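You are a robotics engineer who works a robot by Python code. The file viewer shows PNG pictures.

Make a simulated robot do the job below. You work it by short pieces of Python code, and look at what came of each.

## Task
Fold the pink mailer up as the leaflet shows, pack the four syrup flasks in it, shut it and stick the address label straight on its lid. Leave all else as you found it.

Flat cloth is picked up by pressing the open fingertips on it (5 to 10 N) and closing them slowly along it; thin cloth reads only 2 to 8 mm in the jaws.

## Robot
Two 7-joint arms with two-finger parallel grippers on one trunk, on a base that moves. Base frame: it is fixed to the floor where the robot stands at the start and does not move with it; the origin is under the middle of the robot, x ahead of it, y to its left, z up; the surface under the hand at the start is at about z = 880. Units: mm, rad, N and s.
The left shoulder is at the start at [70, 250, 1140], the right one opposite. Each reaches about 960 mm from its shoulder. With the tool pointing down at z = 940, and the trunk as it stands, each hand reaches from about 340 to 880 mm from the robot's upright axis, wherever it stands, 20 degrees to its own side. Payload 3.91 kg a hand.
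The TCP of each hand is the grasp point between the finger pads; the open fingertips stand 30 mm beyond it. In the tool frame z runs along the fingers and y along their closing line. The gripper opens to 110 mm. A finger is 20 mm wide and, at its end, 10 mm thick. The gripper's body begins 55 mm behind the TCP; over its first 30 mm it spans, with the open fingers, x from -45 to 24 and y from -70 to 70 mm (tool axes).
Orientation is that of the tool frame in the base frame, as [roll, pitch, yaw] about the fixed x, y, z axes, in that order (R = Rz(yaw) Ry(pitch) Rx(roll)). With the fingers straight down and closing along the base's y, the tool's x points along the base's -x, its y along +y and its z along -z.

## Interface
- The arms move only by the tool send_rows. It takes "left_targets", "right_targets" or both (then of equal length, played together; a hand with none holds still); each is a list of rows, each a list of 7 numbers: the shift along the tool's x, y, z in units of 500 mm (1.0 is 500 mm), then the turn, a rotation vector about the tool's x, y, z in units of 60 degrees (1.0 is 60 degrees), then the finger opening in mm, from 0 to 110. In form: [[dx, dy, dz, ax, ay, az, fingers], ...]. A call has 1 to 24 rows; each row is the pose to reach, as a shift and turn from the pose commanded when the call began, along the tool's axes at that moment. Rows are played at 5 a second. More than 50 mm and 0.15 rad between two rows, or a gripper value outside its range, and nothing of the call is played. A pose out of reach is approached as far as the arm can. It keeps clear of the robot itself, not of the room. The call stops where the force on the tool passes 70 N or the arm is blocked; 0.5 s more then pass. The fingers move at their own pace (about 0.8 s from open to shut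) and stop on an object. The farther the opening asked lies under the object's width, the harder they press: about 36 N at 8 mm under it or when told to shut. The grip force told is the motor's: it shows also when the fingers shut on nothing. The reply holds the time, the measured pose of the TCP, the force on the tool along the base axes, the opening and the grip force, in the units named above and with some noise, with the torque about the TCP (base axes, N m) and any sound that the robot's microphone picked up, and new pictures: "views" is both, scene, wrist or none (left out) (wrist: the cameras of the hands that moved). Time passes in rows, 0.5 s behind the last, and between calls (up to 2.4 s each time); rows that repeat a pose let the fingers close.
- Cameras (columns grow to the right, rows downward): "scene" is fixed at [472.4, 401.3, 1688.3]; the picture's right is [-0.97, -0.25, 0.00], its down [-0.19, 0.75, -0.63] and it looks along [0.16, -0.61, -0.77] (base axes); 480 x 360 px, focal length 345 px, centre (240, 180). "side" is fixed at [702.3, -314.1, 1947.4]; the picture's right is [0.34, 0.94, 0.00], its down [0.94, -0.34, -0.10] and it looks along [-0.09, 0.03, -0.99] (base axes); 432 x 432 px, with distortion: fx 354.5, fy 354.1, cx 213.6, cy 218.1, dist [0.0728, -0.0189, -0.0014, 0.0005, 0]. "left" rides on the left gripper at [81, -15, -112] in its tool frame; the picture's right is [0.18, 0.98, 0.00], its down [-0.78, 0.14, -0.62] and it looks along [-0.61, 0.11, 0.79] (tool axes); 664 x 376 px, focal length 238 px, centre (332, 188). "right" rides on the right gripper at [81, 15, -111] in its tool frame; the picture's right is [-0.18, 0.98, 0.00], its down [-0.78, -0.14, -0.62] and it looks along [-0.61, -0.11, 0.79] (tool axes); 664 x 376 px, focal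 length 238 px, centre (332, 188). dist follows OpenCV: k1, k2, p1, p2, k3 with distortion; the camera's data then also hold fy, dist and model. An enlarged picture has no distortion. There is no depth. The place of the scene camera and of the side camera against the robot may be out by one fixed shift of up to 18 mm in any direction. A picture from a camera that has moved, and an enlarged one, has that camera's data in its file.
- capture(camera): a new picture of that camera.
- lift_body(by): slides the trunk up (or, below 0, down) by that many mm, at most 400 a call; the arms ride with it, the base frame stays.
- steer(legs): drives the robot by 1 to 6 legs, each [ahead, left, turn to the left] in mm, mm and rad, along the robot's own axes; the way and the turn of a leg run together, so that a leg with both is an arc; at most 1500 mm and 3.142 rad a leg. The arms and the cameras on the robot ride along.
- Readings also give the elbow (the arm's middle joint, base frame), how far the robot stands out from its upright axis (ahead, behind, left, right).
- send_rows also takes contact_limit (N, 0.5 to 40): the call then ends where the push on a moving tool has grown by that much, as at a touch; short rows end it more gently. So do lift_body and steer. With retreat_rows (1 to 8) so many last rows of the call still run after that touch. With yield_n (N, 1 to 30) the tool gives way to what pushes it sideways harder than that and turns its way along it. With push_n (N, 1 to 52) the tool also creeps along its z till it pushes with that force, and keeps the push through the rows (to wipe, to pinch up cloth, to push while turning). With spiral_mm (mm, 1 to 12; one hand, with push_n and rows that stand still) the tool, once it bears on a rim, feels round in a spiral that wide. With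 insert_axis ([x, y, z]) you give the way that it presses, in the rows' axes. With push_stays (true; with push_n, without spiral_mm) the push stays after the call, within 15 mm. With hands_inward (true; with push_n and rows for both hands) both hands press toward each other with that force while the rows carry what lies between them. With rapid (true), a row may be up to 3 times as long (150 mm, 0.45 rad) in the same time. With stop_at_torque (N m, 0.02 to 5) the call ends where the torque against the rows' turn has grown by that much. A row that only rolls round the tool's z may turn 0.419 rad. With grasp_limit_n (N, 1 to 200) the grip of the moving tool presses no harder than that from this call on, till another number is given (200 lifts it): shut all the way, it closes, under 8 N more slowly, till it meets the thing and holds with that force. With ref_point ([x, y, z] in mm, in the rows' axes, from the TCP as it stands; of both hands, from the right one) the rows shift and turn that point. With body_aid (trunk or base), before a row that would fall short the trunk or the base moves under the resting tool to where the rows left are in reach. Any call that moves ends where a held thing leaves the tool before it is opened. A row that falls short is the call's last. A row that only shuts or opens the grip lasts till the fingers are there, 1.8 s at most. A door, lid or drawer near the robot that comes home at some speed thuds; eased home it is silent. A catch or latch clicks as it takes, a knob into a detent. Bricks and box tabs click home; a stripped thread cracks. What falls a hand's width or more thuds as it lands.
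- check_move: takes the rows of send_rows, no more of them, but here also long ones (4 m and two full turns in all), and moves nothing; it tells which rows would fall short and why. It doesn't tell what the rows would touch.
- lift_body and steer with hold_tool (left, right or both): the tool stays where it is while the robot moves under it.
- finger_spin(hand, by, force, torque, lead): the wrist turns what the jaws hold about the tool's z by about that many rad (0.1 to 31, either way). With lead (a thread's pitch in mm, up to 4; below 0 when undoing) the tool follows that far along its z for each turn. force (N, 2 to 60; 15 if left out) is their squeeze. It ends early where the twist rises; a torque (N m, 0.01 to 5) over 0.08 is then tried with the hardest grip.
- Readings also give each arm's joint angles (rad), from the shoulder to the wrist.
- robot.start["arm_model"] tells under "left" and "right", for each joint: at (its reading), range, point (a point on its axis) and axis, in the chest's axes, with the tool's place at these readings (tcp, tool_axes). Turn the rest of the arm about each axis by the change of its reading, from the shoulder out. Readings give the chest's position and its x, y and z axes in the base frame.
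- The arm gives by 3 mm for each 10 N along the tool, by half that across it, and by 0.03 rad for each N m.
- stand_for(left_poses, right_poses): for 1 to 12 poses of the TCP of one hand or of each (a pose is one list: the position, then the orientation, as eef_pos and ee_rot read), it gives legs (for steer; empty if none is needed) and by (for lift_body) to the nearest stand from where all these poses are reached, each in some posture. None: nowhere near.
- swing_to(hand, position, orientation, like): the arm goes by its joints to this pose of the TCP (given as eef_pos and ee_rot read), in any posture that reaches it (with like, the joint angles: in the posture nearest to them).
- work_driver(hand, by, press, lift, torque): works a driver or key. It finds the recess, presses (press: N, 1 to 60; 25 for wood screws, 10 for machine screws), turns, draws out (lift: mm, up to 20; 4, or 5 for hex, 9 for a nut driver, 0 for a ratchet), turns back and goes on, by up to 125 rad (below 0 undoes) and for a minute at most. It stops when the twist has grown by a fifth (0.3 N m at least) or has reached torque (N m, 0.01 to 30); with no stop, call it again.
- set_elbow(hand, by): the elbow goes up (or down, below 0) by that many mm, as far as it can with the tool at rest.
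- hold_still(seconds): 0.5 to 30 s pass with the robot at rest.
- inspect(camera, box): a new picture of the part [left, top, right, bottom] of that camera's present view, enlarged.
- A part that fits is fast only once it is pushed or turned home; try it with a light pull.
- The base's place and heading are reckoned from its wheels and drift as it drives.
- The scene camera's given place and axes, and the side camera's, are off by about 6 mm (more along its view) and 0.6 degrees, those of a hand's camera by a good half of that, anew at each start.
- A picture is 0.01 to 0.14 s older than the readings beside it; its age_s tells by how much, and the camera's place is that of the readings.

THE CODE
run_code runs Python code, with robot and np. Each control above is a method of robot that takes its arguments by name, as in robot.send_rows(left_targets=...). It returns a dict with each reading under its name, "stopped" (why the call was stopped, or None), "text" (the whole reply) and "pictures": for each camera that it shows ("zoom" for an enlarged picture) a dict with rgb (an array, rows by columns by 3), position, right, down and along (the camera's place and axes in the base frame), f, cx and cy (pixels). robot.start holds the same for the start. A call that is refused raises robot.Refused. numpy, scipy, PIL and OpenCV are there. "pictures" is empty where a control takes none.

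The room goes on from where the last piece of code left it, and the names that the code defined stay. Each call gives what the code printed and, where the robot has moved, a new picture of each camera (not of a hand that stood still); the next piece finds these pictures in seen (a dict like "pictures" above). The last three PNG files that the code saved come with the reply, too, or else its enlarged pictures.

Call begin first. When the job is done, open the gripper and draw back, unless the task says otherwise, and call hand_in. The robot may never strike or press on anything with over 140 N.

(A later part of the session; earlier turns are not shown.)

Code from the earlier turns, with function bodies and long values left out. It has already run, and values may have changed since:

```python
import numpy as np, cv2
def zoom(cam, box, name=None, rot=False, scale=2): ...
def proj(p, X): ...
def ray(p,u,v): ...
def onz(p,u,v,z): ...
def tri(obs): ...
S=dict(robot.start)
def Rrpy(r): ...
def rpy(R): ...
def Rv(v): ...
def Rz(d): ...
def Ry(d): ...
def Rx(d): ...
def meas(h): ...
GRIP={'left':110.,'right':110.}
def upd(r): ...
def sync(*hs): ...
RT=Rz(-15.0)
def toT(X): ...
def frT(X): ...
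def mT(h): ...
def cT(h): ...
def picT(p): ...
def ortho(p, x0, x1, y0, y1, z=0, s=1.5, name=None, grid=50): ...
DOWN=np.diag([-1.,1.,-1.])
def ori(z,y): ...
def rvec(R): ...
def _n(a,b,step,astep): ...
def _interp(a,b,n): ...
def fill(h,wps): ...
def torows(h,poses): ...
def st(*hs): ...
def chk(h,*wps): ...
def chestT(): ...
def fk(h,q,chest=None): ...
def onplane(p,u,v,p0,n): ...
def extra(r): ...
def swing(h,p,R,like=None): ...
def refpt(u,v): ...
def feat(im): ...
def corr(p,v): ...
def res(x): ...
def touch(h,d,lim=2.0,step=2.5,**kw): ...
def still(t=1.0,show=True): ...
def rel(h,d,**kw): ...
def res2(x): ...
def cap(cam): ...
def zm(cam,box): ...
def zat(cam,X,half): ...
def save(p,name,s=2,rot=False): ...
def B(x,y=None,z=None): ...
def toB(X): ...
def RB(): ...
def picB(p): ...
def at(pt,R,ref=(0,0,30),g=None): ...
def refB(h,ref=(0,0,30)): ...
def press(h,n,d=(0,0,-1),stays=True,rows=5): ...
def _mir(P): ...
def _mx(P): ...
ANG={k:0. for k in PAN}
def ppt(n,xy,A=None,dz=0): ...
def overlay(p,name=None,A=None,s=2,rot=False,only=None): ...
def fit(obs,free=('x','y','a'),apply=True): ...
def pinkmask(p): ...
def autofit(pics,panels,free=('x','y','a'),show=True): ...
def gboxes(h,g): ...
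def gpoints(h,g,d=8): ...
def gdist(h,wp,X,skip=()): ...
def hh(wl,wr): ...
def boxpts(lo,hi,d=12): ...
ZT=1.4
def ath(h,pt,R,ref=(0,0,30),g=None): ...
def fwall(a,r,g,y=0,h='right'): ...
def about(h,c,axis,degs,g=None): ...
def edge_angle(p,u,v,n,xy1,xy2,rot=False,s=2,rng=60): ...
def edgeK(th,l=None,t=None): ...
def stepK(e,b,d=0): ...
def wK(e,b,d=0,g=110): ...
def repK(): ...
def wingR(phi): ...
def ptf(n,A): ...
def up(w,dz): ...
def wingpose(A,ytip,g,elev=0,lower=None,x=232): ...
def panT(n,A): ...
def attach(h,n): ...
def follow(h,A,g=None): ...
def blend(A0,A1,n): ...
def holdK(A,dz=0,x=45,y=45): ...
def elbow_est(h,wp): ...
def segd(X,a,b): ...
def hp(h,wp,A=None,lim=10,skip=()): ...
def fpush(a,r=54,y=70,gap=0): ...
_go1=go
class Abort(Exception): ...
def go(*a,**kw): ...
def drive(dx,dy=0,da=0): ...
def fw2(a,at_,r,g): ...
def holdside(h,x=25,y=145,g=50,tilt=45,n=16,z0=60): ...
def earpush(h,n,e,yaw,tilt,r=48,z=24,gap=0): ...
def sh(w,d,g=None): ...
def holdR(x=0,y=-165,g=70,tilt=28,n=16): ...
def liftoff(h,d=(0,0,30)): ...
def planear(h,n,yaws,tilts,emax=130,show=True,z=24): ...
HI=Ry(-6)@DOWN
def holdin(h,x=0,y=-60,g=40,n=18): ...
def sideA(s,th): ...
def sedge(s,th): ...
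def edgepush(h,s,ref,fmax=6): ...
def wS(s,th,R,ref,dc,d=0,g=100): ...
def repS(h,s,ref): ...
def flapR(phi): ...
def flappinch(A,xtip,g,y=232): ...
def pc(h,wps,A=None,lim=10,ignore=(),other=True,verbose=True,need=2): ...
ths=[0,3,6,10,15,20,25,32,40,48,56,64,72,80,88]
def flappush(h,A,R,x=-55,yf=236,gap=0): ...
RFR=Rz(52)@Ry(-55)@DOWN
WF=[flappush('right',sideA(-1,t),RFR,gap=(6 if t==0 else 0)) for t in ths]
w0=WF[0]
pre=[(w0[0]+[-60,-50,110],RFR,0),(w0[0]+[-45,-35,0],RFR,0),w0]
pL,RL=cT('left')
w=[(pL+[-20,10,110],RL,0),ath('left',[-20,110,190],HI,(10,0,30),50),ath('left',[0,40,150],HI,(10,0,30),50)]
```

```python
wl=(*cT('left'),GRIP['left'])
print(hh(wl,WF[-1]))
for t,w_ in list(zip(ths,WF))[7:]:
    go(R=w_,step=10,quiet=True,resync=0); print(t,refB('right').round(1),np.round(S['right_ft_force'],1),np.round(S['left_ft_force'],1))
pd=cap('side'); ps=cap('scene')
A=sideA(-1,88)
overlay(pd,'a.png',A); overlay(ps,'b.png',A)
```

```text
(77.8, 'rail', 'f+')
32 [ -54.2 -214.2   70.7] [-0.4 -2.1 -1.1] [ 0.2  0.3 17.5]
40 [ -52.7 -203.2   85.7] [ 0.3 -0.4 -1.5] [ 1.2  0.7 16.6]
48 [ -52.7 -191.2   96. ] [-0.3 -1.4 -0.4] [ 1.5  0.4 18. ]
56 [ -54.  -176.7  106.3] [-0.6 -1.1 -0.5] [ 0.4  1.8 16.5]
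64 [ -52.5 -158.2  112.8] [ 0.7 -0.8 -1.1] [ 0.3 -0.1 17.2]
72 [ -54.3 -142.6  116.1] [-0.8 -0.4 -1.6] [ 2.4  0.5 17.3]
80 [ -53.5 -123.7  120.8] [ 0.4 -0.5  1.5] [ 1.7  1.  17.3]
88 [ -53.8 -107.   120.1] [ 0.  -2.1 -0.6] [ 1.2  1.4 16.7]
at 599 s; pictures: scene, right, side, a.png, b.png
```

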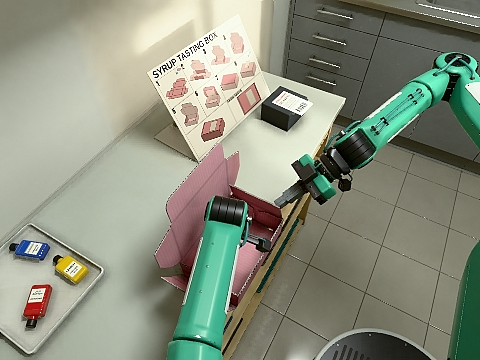

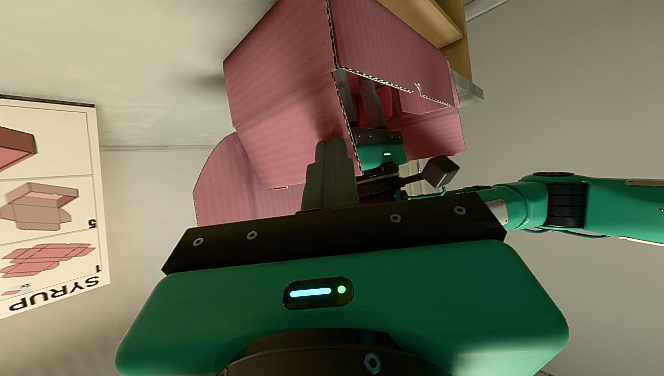

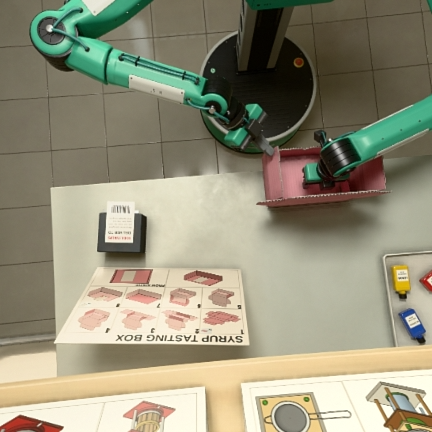

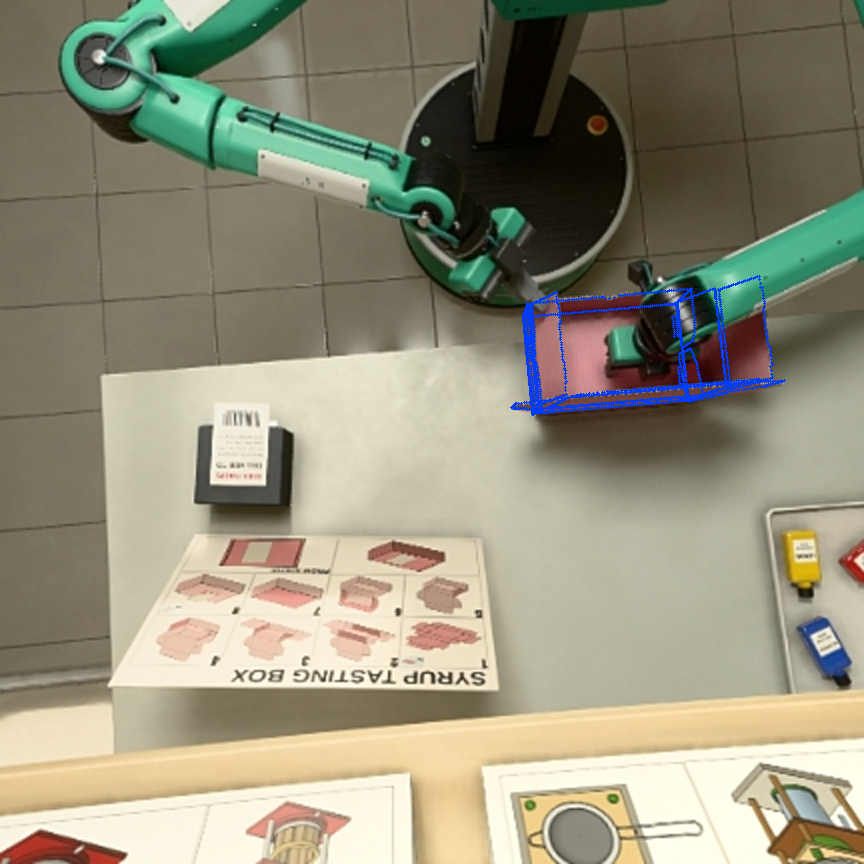

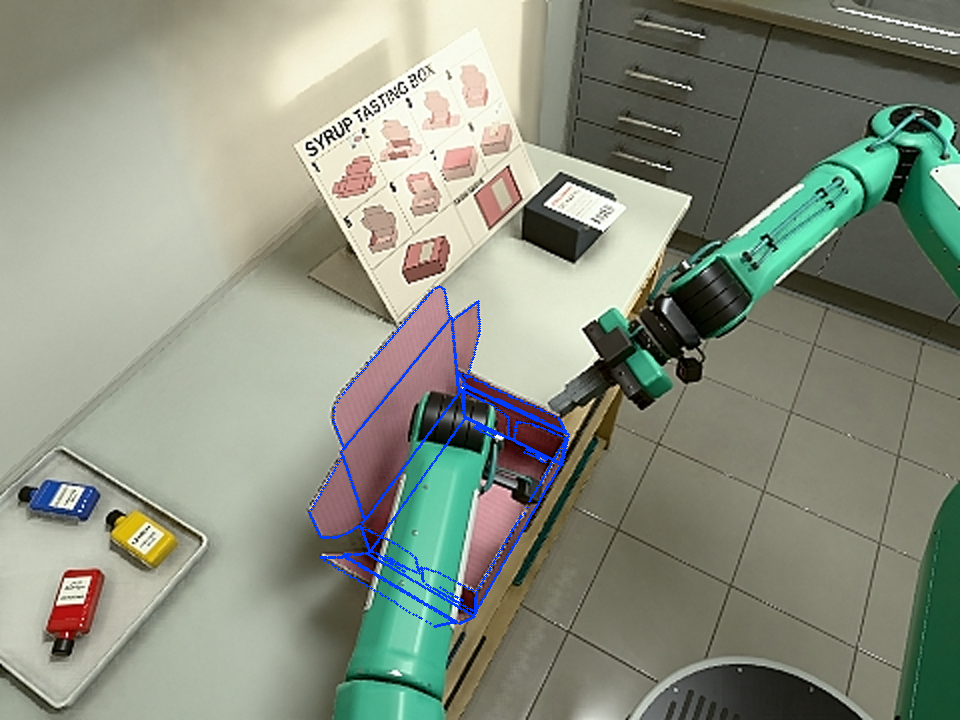

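```python
go(R=[WF[12],WF[10],sh(WF[9],[0,-15,0]),sh(WF[9],[-20,-50,40])],step=15,quiet=True)
liftoff('left',(0,0,15))
w=[ath('left',[12,66,14],HI,(10,0,30),36)]
pc('left',w,ignore=('base',)); go(L=w,quiet=True); touch('left',[0,0,-16],quiet=True); print(refB('left',(10,0,30))); press('left',18,rows=4)
print('ZT',ZT)
def rollA(s,o,tot):
    n='L' if s>0 else 'R'
    return dict(ANG,**{'o'+n:o,'s'+n:tot/2,'i'+n:tot/2})
def rollpose(h,A,t,g,d,gap=0,x=0):
    s=1 if h=='left' else -1; n='iL' if s>0 else 'iR'
    R=Rx(-s*t)@DOWN
    Rp,_=ptf(n,A); nrm=-Rp[:,2]; c=ppt(n,[x,s*(191.5+d)],A)
    # corners of the leading (inner) fingertip, tool frame
    C=np.array([[0,-s*g/2,30],[0,-s*(g/2+10),30]],float)
    k=np.argmin((C@R.T)@nrm)
    return ath(h,c+nrm*(1.5+gap),R,C[k],g)
ANG['oR']=62.; ANG['sR']=ANG['iR']=1.
PH=[(62,2,38,50,12),(62,2,38,50,0),(72,10,36,50,0),(82,18,34,50,0),(90,26,30,50,0),(90,45,20,50,0),(90,60,12,50,0),(90,75,5,50,0),(90,88,0,50,0)]
wl=(*cT('left'),GRIP['left'])
for o,tot,t,d,gap in PH:
    A=rollA(-1,o,tot); w_=rollpose('right',A,t,50,d,gap)
    print(o,tot,toB(w_[0]+w_[1]@[0,0,30]).round(1),hp('right',w_,A,lim=12),hh(wl,w_), {k:v for k,v in hp('left',wl,A,lim=15).items() if k not in('base','table')})
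pd=cap('side'); ps=cap('scene'); overlay(pd,'a.png'); overlay(ps,'b.png')
```

```text
! short left 10.4 0.006
path left {}
   > stopped in row 7 (left hand): the force on the tool changed by as much as was asked; the commanded pose now lies on the row's line, as far along as the tool got
[ 9.9 65.   2.3]
L p=[462.1  67.3  32.9] z=[0.11, -0.0, -0.99] y=[0.01, 1.0, 0.0] F=[ 1.2  1.3 17.7] M=[-0.0, 0.08, 0.01] w=36.5 gf=0.1 elb=[286.  404.1 242.8]
ZT 1.4
62 2 [   1.  -213.2   85.1] {} (181.1, 'rail', 'f+') {'eKL': (10.6, 'F+'), 'forearm': (29.8, 'lid')}
62 2 [   1.  -202.5   90.4] {'iR': (2.0, 'f+')} (170.3, 'rail', 'f+') {'eKL': (10.6, 'F+'), 'forearm': (29.8, 'lid')}
72 10 [   1.  -175.9  101.6] {'iR': (2.1, 'f+')} (143.4, 'rail', 'f+') {'eKL': (10.6, 'F+'), 'forearm': (29.8, 'lid')}
82 18 [   1.  -147.7  105.7] {'iR': (2.1, 'f+')} (114.9, 'rail', 'f+') {'eKL': (10.6, 'F+'), 'forearm': (29.8, 'lid')}
90 26 [   1.  -124.8  104.3] {'iR': (2.1, 'f+')} (90.4, 'rail', 'f+') {'eKL': (10.6, 'F+'), 'forearm': (29.8, 'lid')}
90 45 [   1.  -112.6  100.4] {'iR': (2.0, 'f+')} (75.2, 'rail', 'f+') {'eKL': (10.6, 'F+'), 'forearm': (29.8, 'lid')}
90 60 [   1.  -104.9   94.6] {'iR': (1.9, 'f+')} (66.2, 'rail', 'f+') {'eKL': (10.6, 'F+'), 'forearm': (29.8, 'lid')}
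90 75 [  1.  -99.5  86.4] {'iR': (1.7, 'f+')} (46.8, 'body', 'rail') {'eKL': (10.6, 'F+'), 'forearm': (29.8, 'lid')}
90 88 [  1.  -97.1  77.8] {'oR': (9.7, 'f-'), 'sR': (9.5, 'f-'), 'iR': (1.6, 'f+')} (31.8, 'body', 'rail') {'eKL': (10.6, 'F+'), 'forearm': (29.8, 'lid')}
at 607 s; pictures: scene, right, left, side, a.png, b.png
```

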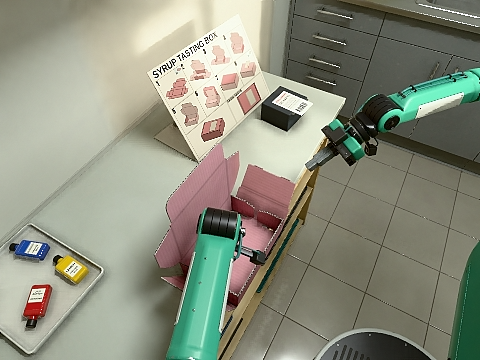

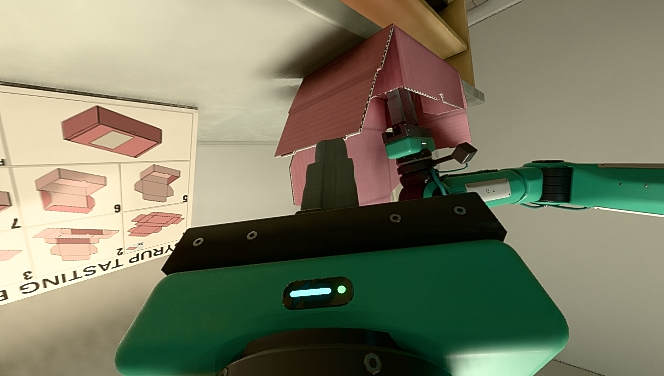

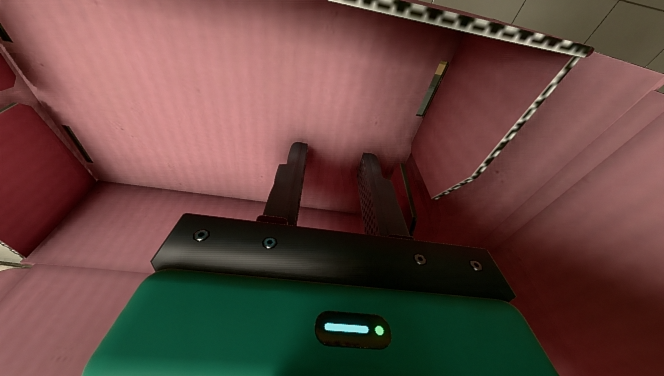

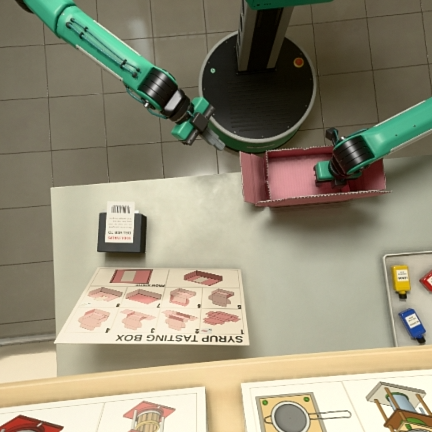

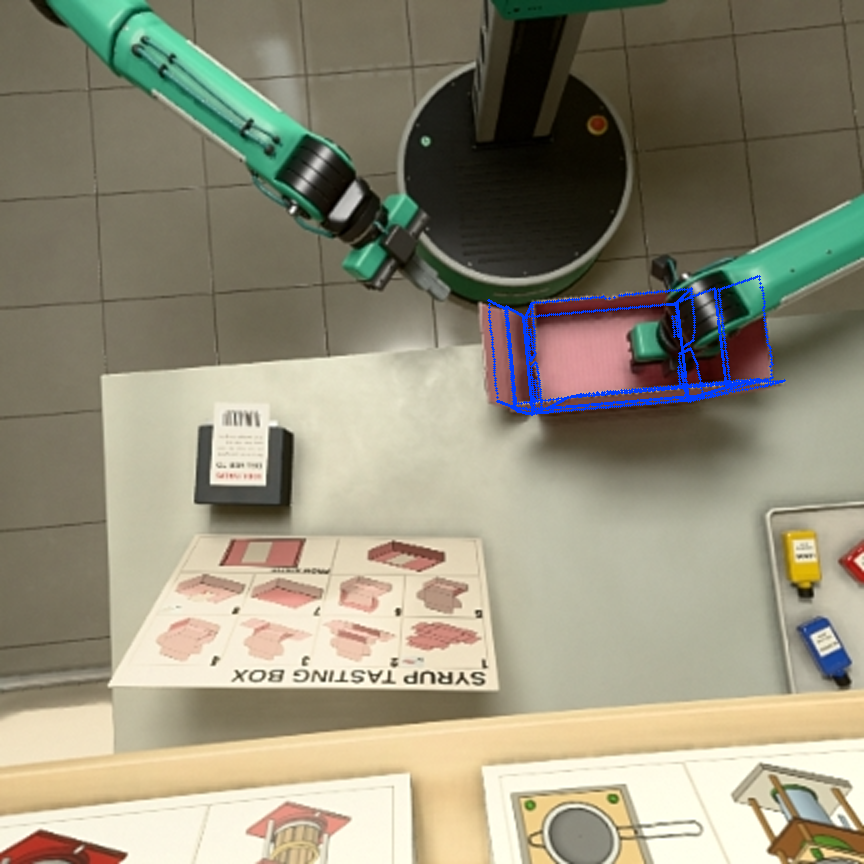

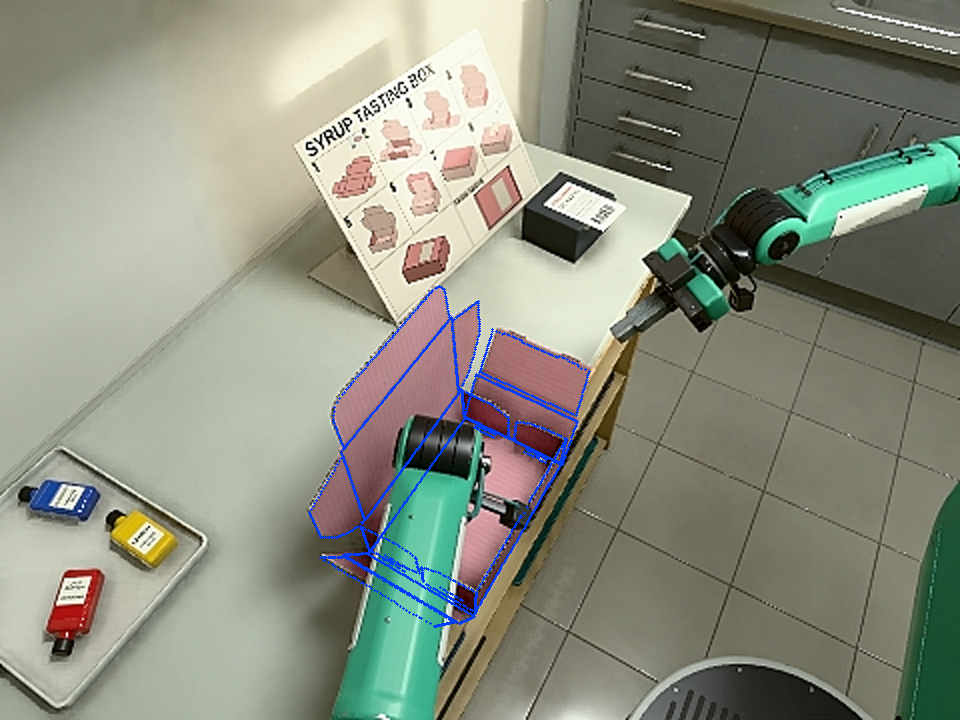

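```python
ANG['oR']=57.
PH=[(57,2,40,50,12),(57,2,40,50,0),(64,6,38,50,0),(72,10,36,50,0),(82,18,34,50,0),(90,26,30,50,0),(90,45,20,50,0),(90,60,12,50,0),(90,75,5,50,0),(90,88,0,50,0)]
WR=[rollpose('right',rollA(-1,o,tot),t,50,d,gap) for o,tot,t,d,gap in PH]
pre=[sh(WR[0],[-20,-40,10]),WR[0]]
pc('right',pre); chk('right',*pre,*WR[1:])
go(R=pre,quiet=True); print(S['right_joint angles'])
for ph,w_ in list(zip(PH,WR))[1:]:
    go(R=w_,step=8,astep=.08,quiet=True,resync=0); print(ph,refB('right').round(1),np.round(S['right_ft_force'],1),np.round(S['left_ft_force'],1))
pd=cap('side'); ps=cap('scene'); pl=cap('left'); A=rollA(-1,90,88); overlay(pl,'a.png',A); overlay(ps,'b.png',A); overlay(cap('right'),'c.png',A)
```

```text
path right {}
every row is in reach
[1.564, 1.014, -1.667, 1.71, 2.155, -1.054, 0.508]
(57, 2, 40, 50, 0) [   1.2 -210.9   84.6] [-0.6 -0.3  0.1] [ 1.7  0.8 17.2]
(64, 6, 38, 50, 0) [   0.  -194.9   94.1] [ 0.4 -0.2 -0.4] [ 2.1  1.9 18. ]
(72, 10, 36, 50, 0) [   1.6 -175.4  102.1] [-0.8 -1.   0.3] [ 1.1  0.6 17.1]
(82, 18, 34, 50, 0) [   0.5 -145.6  105. ] [-0.5 -0.8 -0.6] [ 1.7  0.8 17.7]
(90, 26, 30, 50, 0) [   1.8 -125.   104.2] [ 0.4 -1.8  0.3] [ 1.  -0.1 17.6]
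(90, 45, 20, 50, 0) [   1.2 -113.6  101.7] [-2.1 -2.4  0.6] [ 1.6  0.9 17.6]
(90, 60, 12, 50, 0) [   1.  -102.7   95.2] [ 0.5 -0.3  1.5] [ 1.1  0.2 17.9]
(90, 75, 5, 50, 0) [  2.  -98.1  88.5] [ 1.1 -0.2  1.4] [ 0.7  0.  19.3]
(90, 88, 0, 50, 0) [  3.8 -96.5  78.9] [0.2 0.6 1.5] [ 1.2 -1.7 17.3]
at 618 s; pictures: scene, right, side, a.png, b.png, c.png
```

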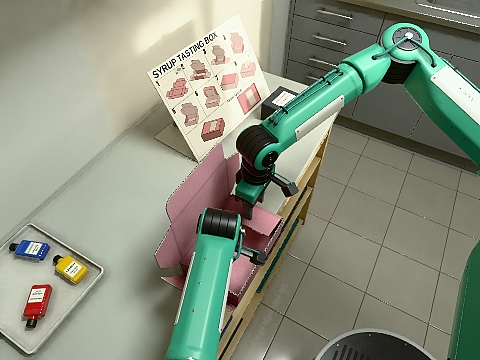

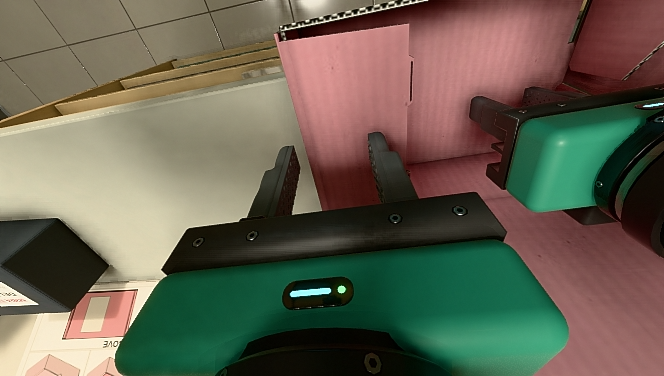

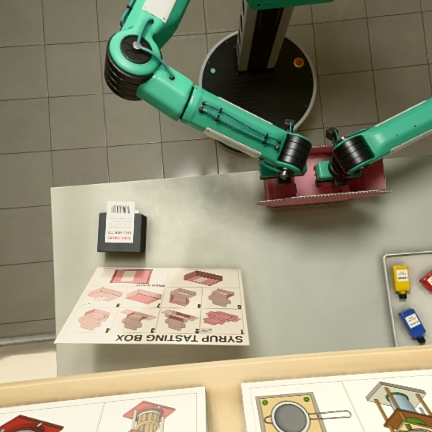

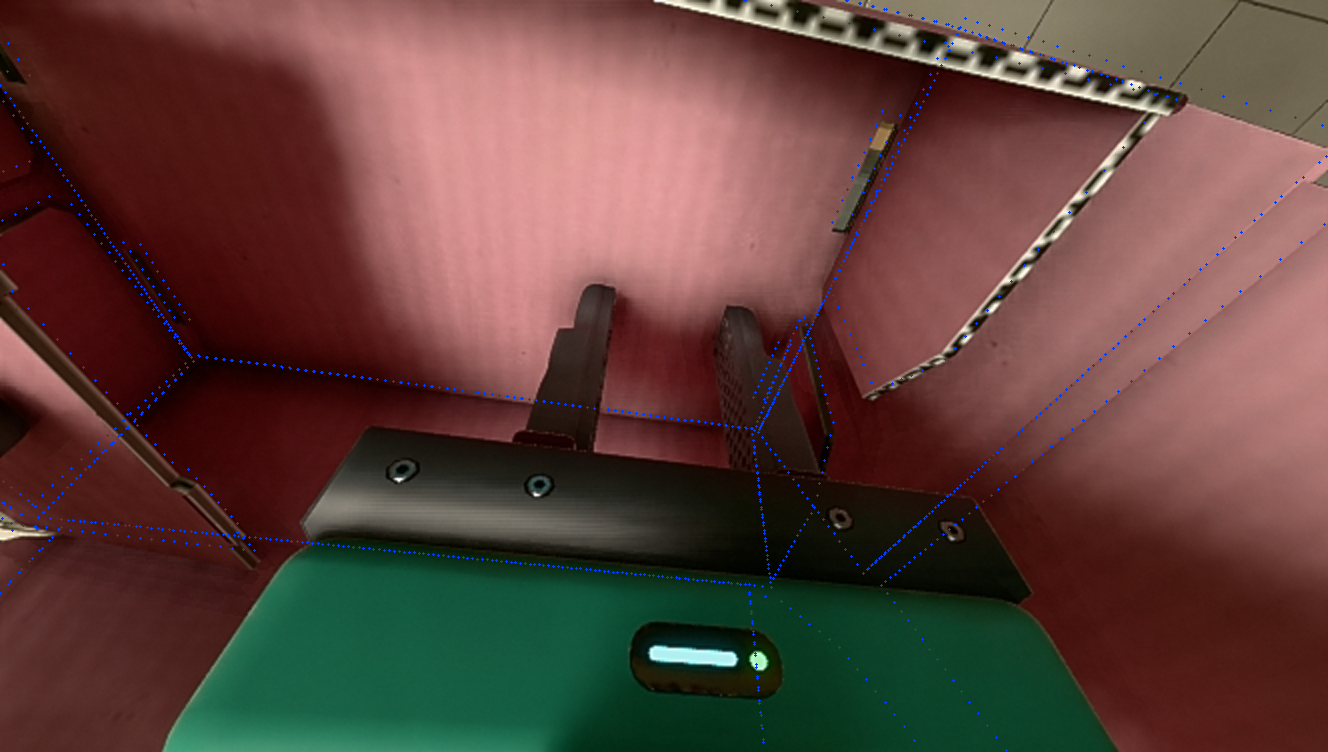

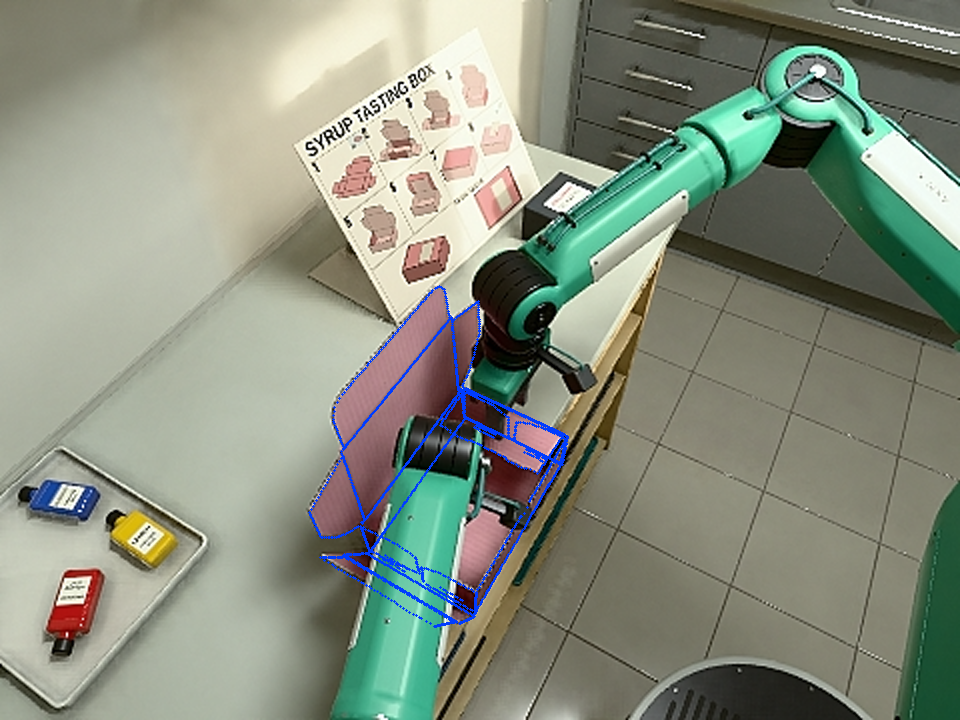

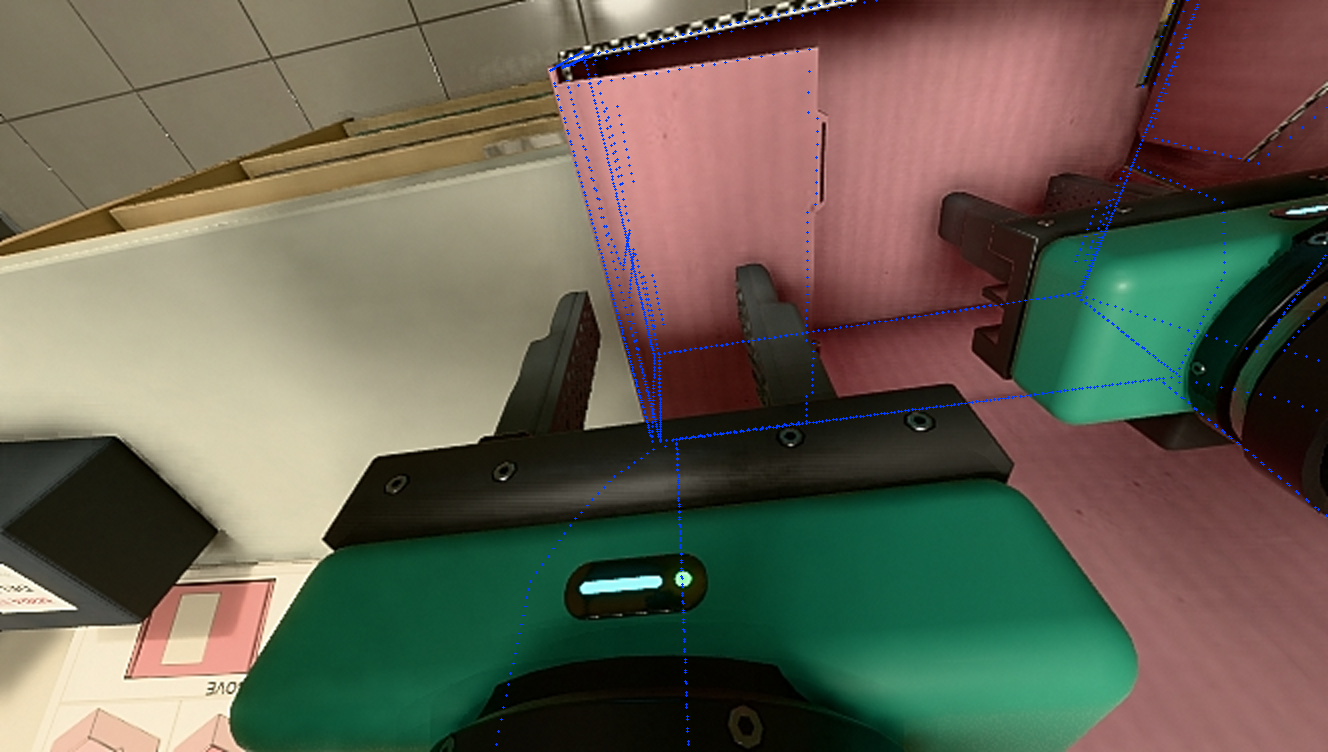

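```python
def roll2(h,tot,d=46,uo=121,x=0,gmax=50):
    s=1 if h=='left' else -1; n='iL' if s>0 else 'iR'; A=rollA(s,90,tot)
    Rp,_=ptf(n,A); nrm=-Rp[:,2]; c=ppt(n,[x,s*(191.5+d)],A)+nrm*1.5
    g=min(gmax,uo-s*c[1])
    return ath(h,[x,s*(uo-g/2),c[2]],DOWN,(0,0,30),g)
P2=[(100,42,122),(112,44,122),(124,46,121.5),(136,48,121),(147,49,120.5),(157,50,120),(166,50,120),(173,50,119.5)]
W2=[roll2('right',*p) for p in P2]
wl=(*cT('left'),GRIP['left'])
for p,w_ in zip(P2,W2): print(p,toB(w_[0]+w_[1]@[0,0,30]).round(1),round(w_[2],1),hp('right',w_,rollA(-1,90,p[0]),lim=8),hh(wl,w_))
for p,w_ in list(zip(P2,W2))[:6]:
    go(R=w_,step=5,quiet=True,resync=0); F=S['right_ft_force']; print(p,refB('right').round(1),np.round(F,1),np.round(S['left_ft_force'],1),[ (k,S[k]) for k in S if k.startswith('right') and ('grip' in k or 'open' in k)])
    if np.linalg.norm(F)>9: break
A=rollA(-1,90,p[0]); overlay(cap('left'),'a.png',A); overlay(cap('right'),'c.png',A)
```

```text
(100, 42, 122) [  1.  -97.   68.3] 50 {'oR': (5.5, 'f-'), 'sR': (5.5, 'f-'), 'iR': (1.2, 'f+')} (30.4, 'body', 'rail')
(112, 44, 122) [  1.  -97.   58.4] 50 {'oR': (5.5, 'f-'), 'sR': (5.5, 'f-'), 'iR': (1.6, 'f+')} (30.4, 'body', 'rail')
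(124, 46, 121.5) [  1.  -96.6  48.5] 49.7 {'oR': (5.0, 'f-'), 'sR': (5.0, 'f-'), 'iR': (2.1, 'f+')} (29.6, 'rail', 'rail')
(136, 48, 121) [  1.  -98.5  38.8] 44.9 {'oR': (4.5, 'F-'), 'sR': (4.5, 'F-'), 'iR': (1.6, 'f+')} (26.0, 'rail', 'rail')
(147, 49, 120.5) [   1.  -101.4   31.5] 38.2 {'eFR': (7.5, 'f-'), 'eKR': (7.5, 'f-'), 'oR': (4.0, 'F-'), 'sR': (4.0, 'F-'), 'iR': (1.6, 'f+')} (27.0, 'rail', 'rail')
(157, 50, 120) [   1.  -104.6   25.8] 30.8 {'eFR': (7.0, 'F-'), 'eKR': (7.0, 'F-'), 'oR': (3.5, 'F-'), 'sR': (3.5, 'F-'), 'iR': (2.0, 'f+')} (30.1, 'rail', 'rail')
(166, 50, 120) [   1.  -108.2   22.5] 23.5 {'eFR': (7.0, 'F-'), 'eKR': (7.0, 'F-'), 'oR': (3.5, 'F-'), 'sR': (3.5, 'F-'), 'iR': (1.8, 'f+')} (33.7, 'rail', 'rail')
(173, 50, 119.5) [   1.  -111.    20.9] 17.1 {'eFR': (6.5, 'F-'), 'eKR': (6.5, 'F-'), 'oR': (3.0, 'F-'), 'sR': (3.0, 'F-'), 'iR': (1.7, 'f+')} (36.4, 'rail', 'rail')
(100, 42, 122) [  2.4 -95.1  69.4] [-1.2  1.4  1.7] [ 0.5 -0.4 16.8] [('right_grip_width', 50.2)]
(112, 44, 122) [  2.5 -96.3  59.7] [0.5 0.5 2.5] [ 1.  -0.7 16.9] [('right_grip_width', 50.2)]
(124, 46, 121.5) [  1.5 -95.1  48.3] [-0.6 -0.2  2. ] [ 1.2 -1.2 17.1] [('right_grip_width', 50.4)]
(136, 48, 121) [  1.7 -96.9  41. ] [-0.1  0.9  2.8] [ 2.3 -2.4 17.6] [('right_grip_width', 45.4)]
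(147, 49, 120.5) [  1.4 -99.2  33.2] [1.1 1.6 2.2] [ 1.7 -1.7 16.2] [('right_grip_width', 39.0)]
(157, 50, 120) [   0.4 -101.7   26.8] [1.2 0.8 2.6] [ 1.3 -0.8 17.4] [('right_grip_width', 31.2)]
at 623 s; pictures: scene, right, side, a.png, c.png
```

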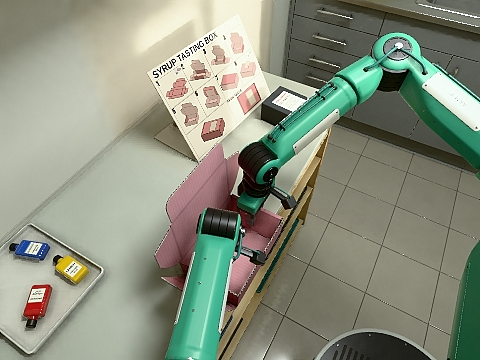

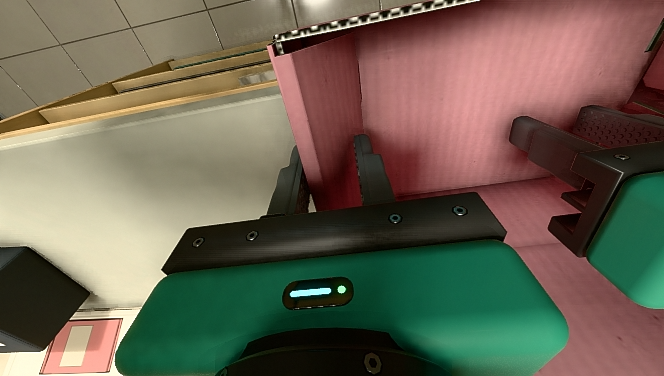

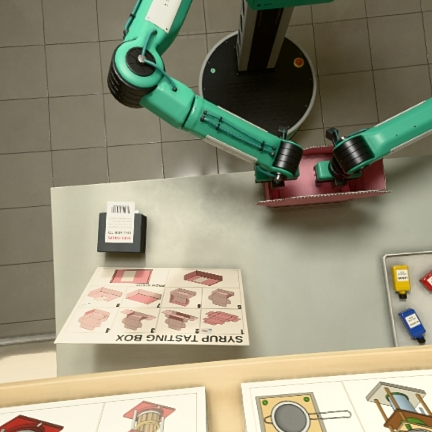

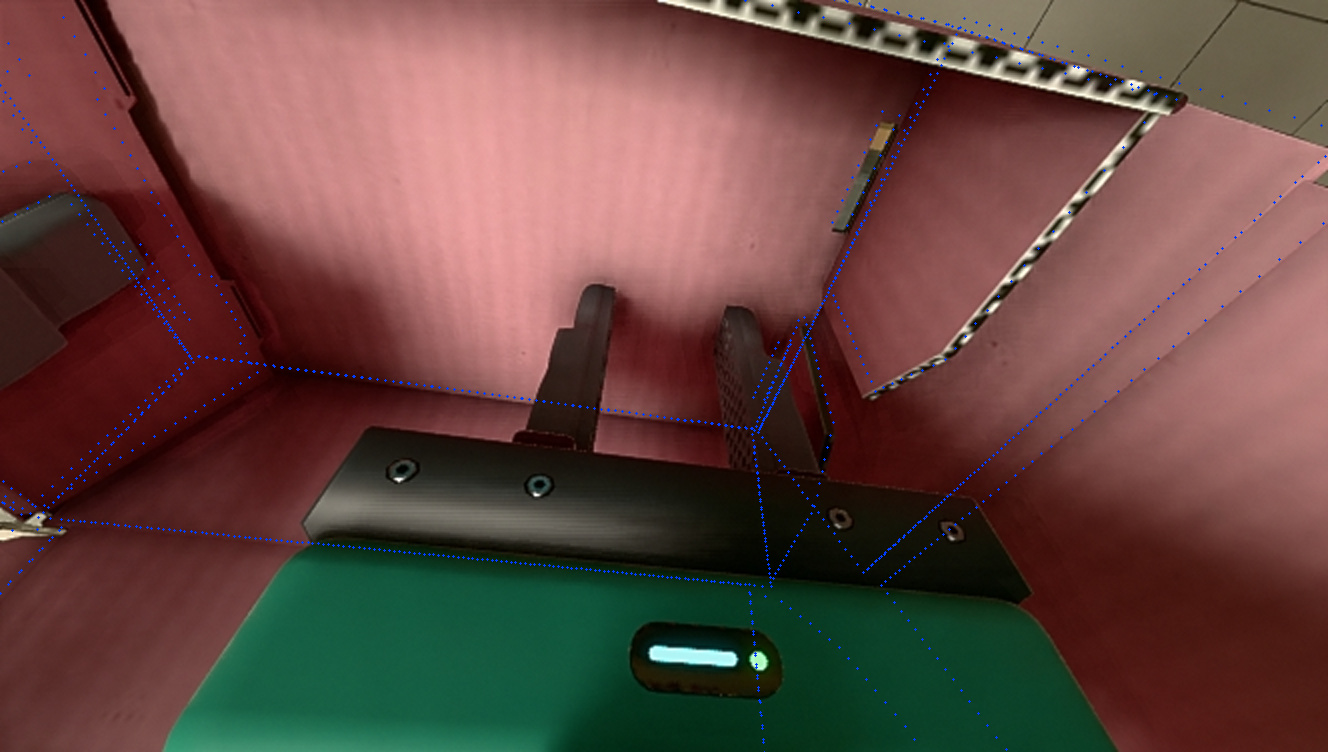

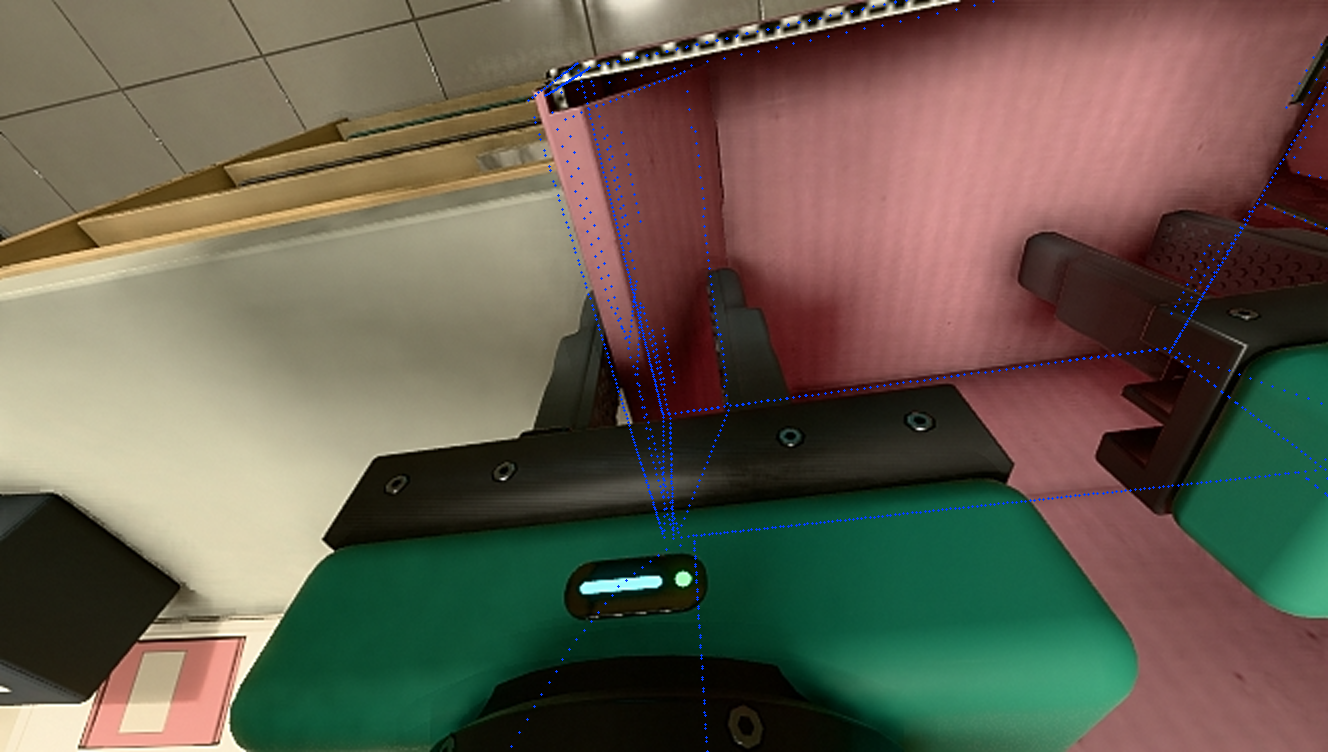

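```python
def rep(h,tag=''):
    o='left' if h=='right' else 'right'
    print(tag,refB(h).round(1),np.round(S[h+'_ft_force'],1),np.round(S[o+'_ft_force'],1),'w',S[h+'_grip_width'],'gf',[S[k] for k in S if k.startswith(h) and 'force' in k and 'ft' not in k])
for w_ in W2[6:]:
    go(R=sh(w_,[0,-1.5,0]),step=5,quiet=True,resync=0,hold=1); rep('right')
for g,u in[(12,114),(7,114.3)]:
    go(R=ath('right',[0,-u,19],DOWN,(0,0,30),g),step=5,quiet=True,resync=0,hold=3); rep('right',g)
A=rollA(-1,90,180); overlay(cap('left'),'a.png',A); overlay(cap('right'),'c.png',A)
```

```text
> stopped in row 3 (right hand): the held thing left the tool; the commanded pose is now the measured one
L p=[462.8  66.8  34. ] z=[0.1, -0.0, -0.99] y=[0.0, 1.0, -0.0] F=[-1.  -2.  17.8] M=[0.01, 0.09, 0.05] w=36.5 gf=0.0 elb=[284.5 405.  242.1]
R p=[ 445.8 -105.7   55.5] z=[0.0, 0.02, -1.0] y=[0.0, 1.0, 0.02] F=[ 0.3 -0.3  1. ] M=[0.0, 0.0, 0.03] w=23.2 gf=0.4 elb=[ 275.9 -414.9  370.2]
Traceback (most recent call last):
  File "code93", line 5, in <module>
    go(R=sh(w_,[0,-1.5,0]),step=5,quiet=True,resync=0,hold=1); rep('right')
    ~~^^^^^^^^^^^^^^^^^^^^^^^^^^^^^^^^^^^^^^^^^^^^^^^^^^^^^^^
  File "code60", line 7, in go
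    st(); raise Abort(r['stopped'] or 'short or leant')
          ^^^^^^^^^^^^^^^^^^^^^^^^^^^^^^^^^^^^^^^^^^^^^
Abort: stopped in row 3 (right hand): the held thing left the tool; the commanded pose is now the measured one
at 624 s; pictures: scene, right, side
```

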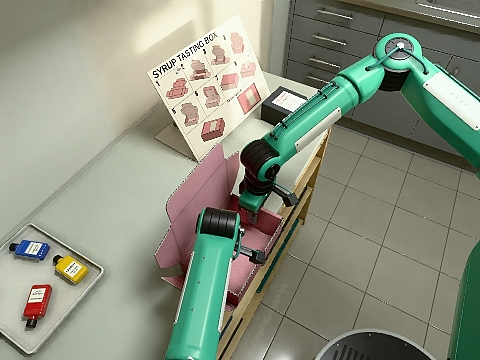

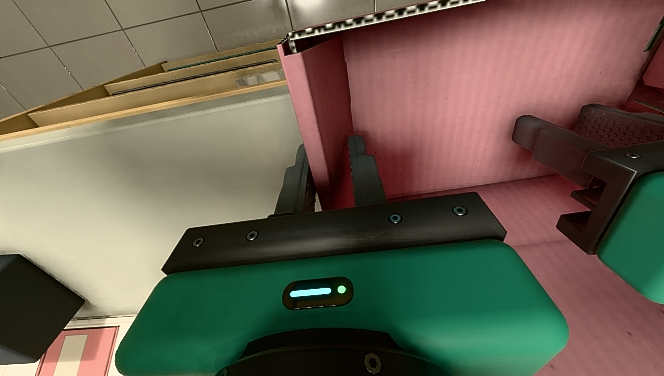

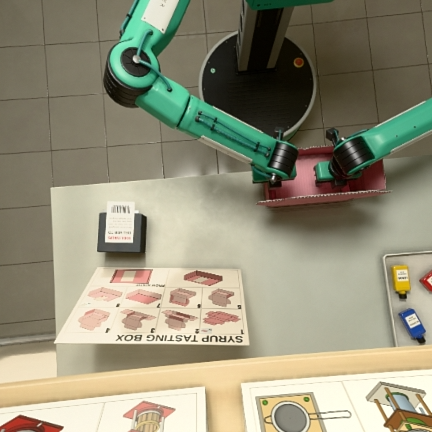

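```python
sync('right'); GRIP['right']=23
def gox(**kw):
    """go that carries on after a 'left the tool' stop"""
    for k in range(3):
        r=_go1(**kw)
        if r['stopped'] and 'left the tool' in r['stopped']:
            for h,K in(('left','L'),('right','R')):
                if K in kw: sync(h)
            continue
        if r['stopped'] or 'out of reach' in r['text']: st(); raise Abort(r['stopped'] or 'short')
        return r
for g,u in[(17,111.5),(12,113.2),(7,113.8)]:
    gox(R=ath('right',[0,-u,19],DOWN,(0,0,30),g),step=5,quiet=True,resync=0,hold=3); rep('right',g)
A=rollA(-1,90,180); overlay(cap('left'),'a.png',A); overlay(cap('right'),'c.png',A)
```

```text
17 [   1.1 -107.3   25.8] [ 4.5  6.  12.1] [ 0.7 -3.1 19.3] w 20.4 gf [16.3, [3.68, 6.8, 11.74]]
12 [   0.9 -106.4   26.7] [ 2.2  8.2 11.2] [-0.2 -3.5 18.9] w 18.2 gf [27.8, [1.77, 7.74, 12.48]]
7 [   0.9 -106.5   26.7] [ 1.9 10.9 11.2] [ 0.3 -5.  19.3] w 18.1 gf [26.9, [1.16, 9.91, 11.15]]
at 627 s; pictures: scene, right, side, a.png, c.png
```

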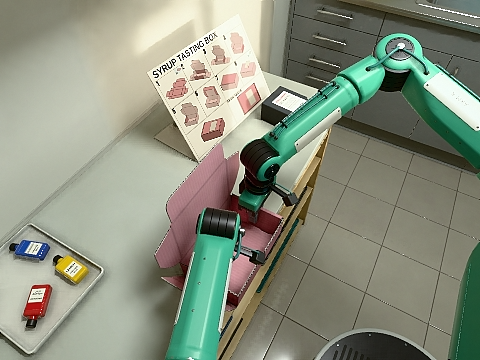

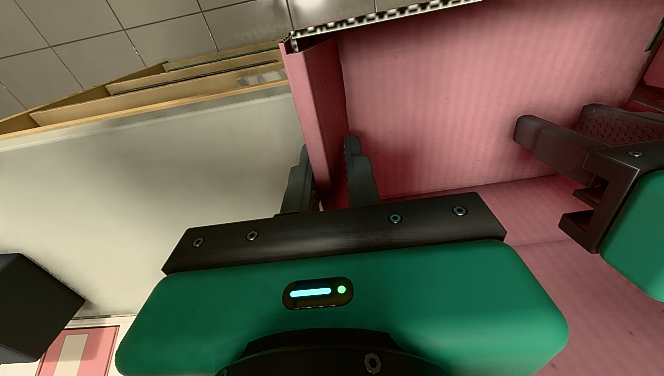

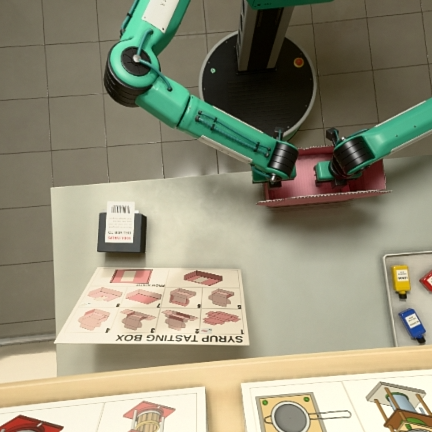

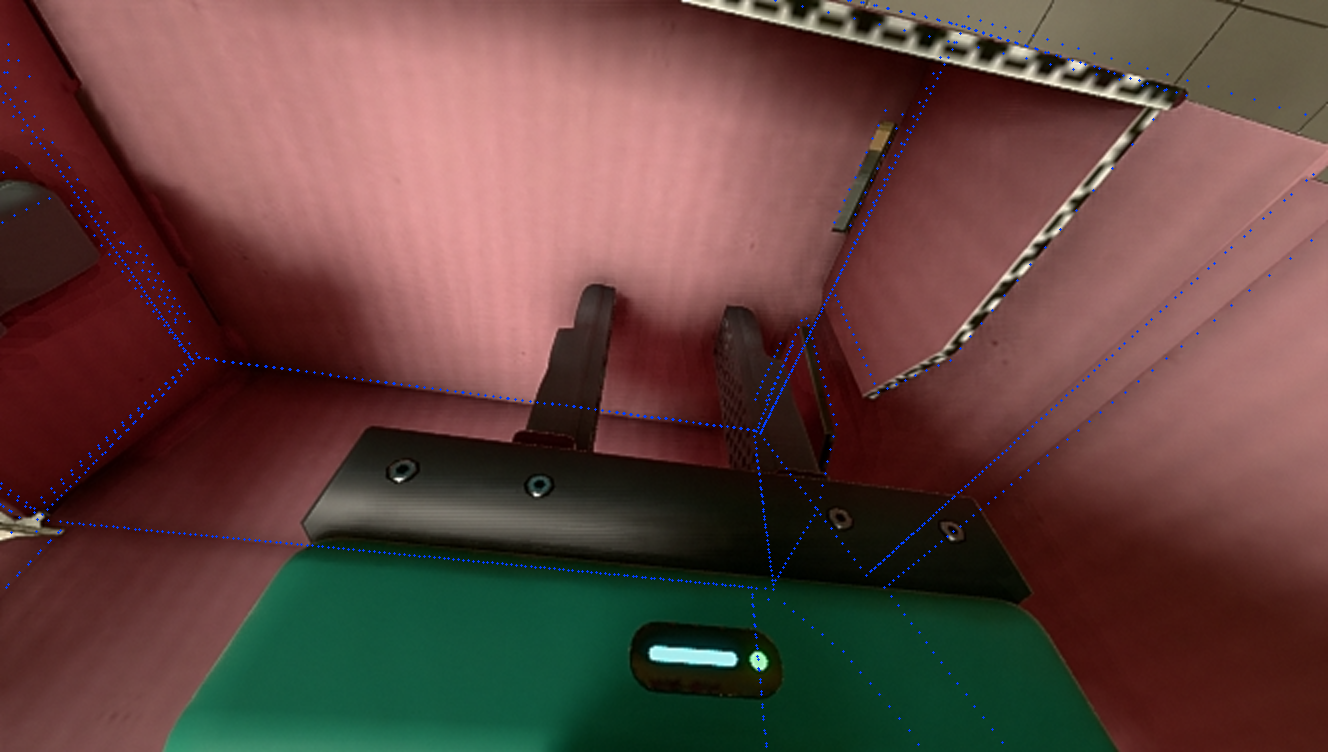

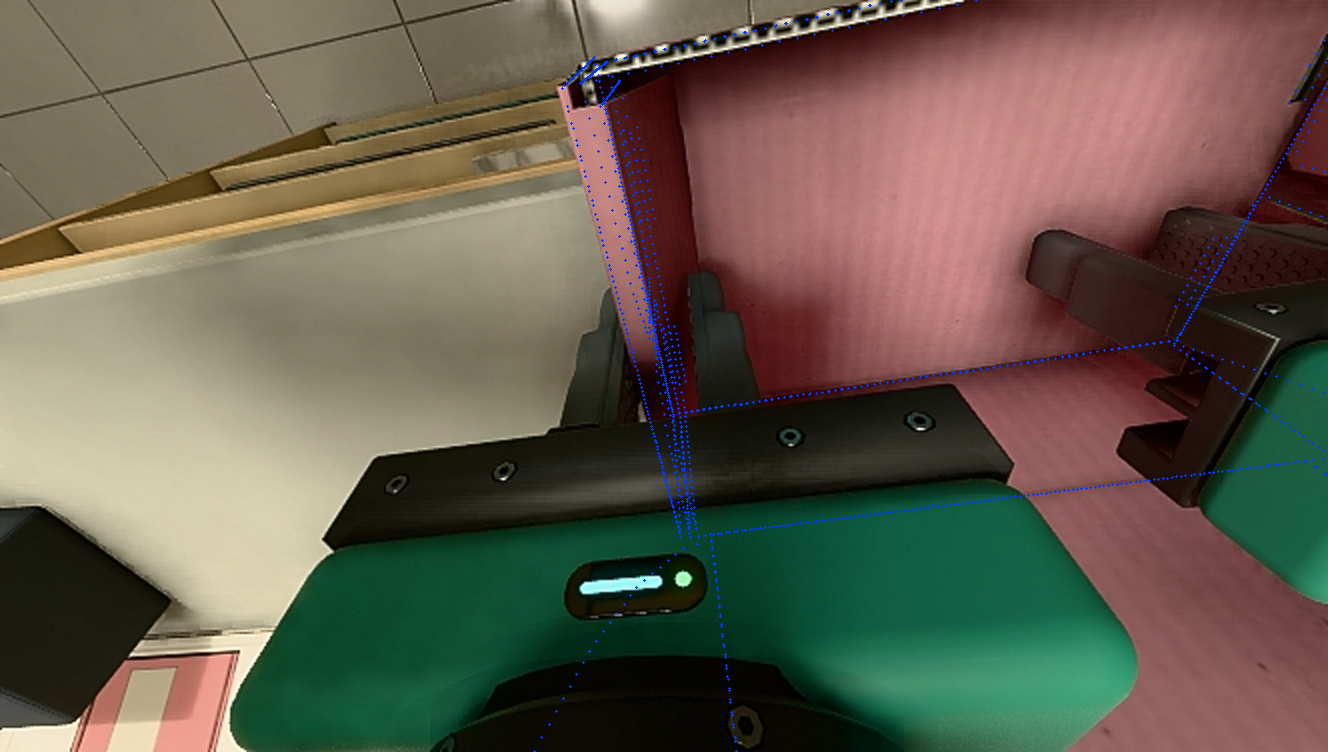

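```python
gox(R=ath('right',[0,-107,25],DOWN,(0,0,30),28),step=4,quiet=True,resync=0,hold=2); rep('right')
gox(R=ath('right',[0,-107,9],DOWN,(0,0,30),28),step=4,quiet=True,resync=0,hold=1); rep('right')
for g,u,z in[(23,109,9.5),(18,111,11),(13,112.5,12),(7,113.5,12)]:
    gox(R=ath('right',[0,-u,z],DOWN,(0,0,30),g),step=5,quiet=True,resync=0,hold=2); rep('right',g)
A=rollA(-1,90,180); overlay(cap('left'),'a.png',A); overlay(cap('right'),'c.png',A)
```

```text
[   1.1 -106.2   26.4] [-0.1  1.1 -0.3] [ 1.   0.2 17.7] w 27.9 gf [0.8, [0.03, 0.47, 0.1]]
 [   1.9 -104.5   11.8] [0.4 4.2 4.6] [ 0.4  0.  17.3] w 28.4 gf [2.1, [0.03, 0.47, 0.1]]
23 [  -0.6 -105.5   12. ] [2.4 5.9 2.3] [-1.3 -2.4 16.6] w 23.0 gf [5.2, [2.56, 6.13, 3.24]]
18 [   0.9 -108.2   12.2] [2.9 7.4 1.3] [-1.3 -3.3 17.3] w 18.9 gf [6.3, [3.76, 7.52, 1.41]]
13 [   1.6 -109.5   11.9] [1.4 5.6 1.1] [ 0.2 -2.4 17.3] w 14.3 gf [8.3, [1.46, 5.79, 1.07]]
7 [   1.3 -112.3   12.2] [ 1.2  2.3 -0.1] [-0.3 -0.7 18.1] w 9.3 gf [8.5, [1.86, 2.44, 0.83]]
at 633 s; pictures: scene, right, side, a.png, c.png
```

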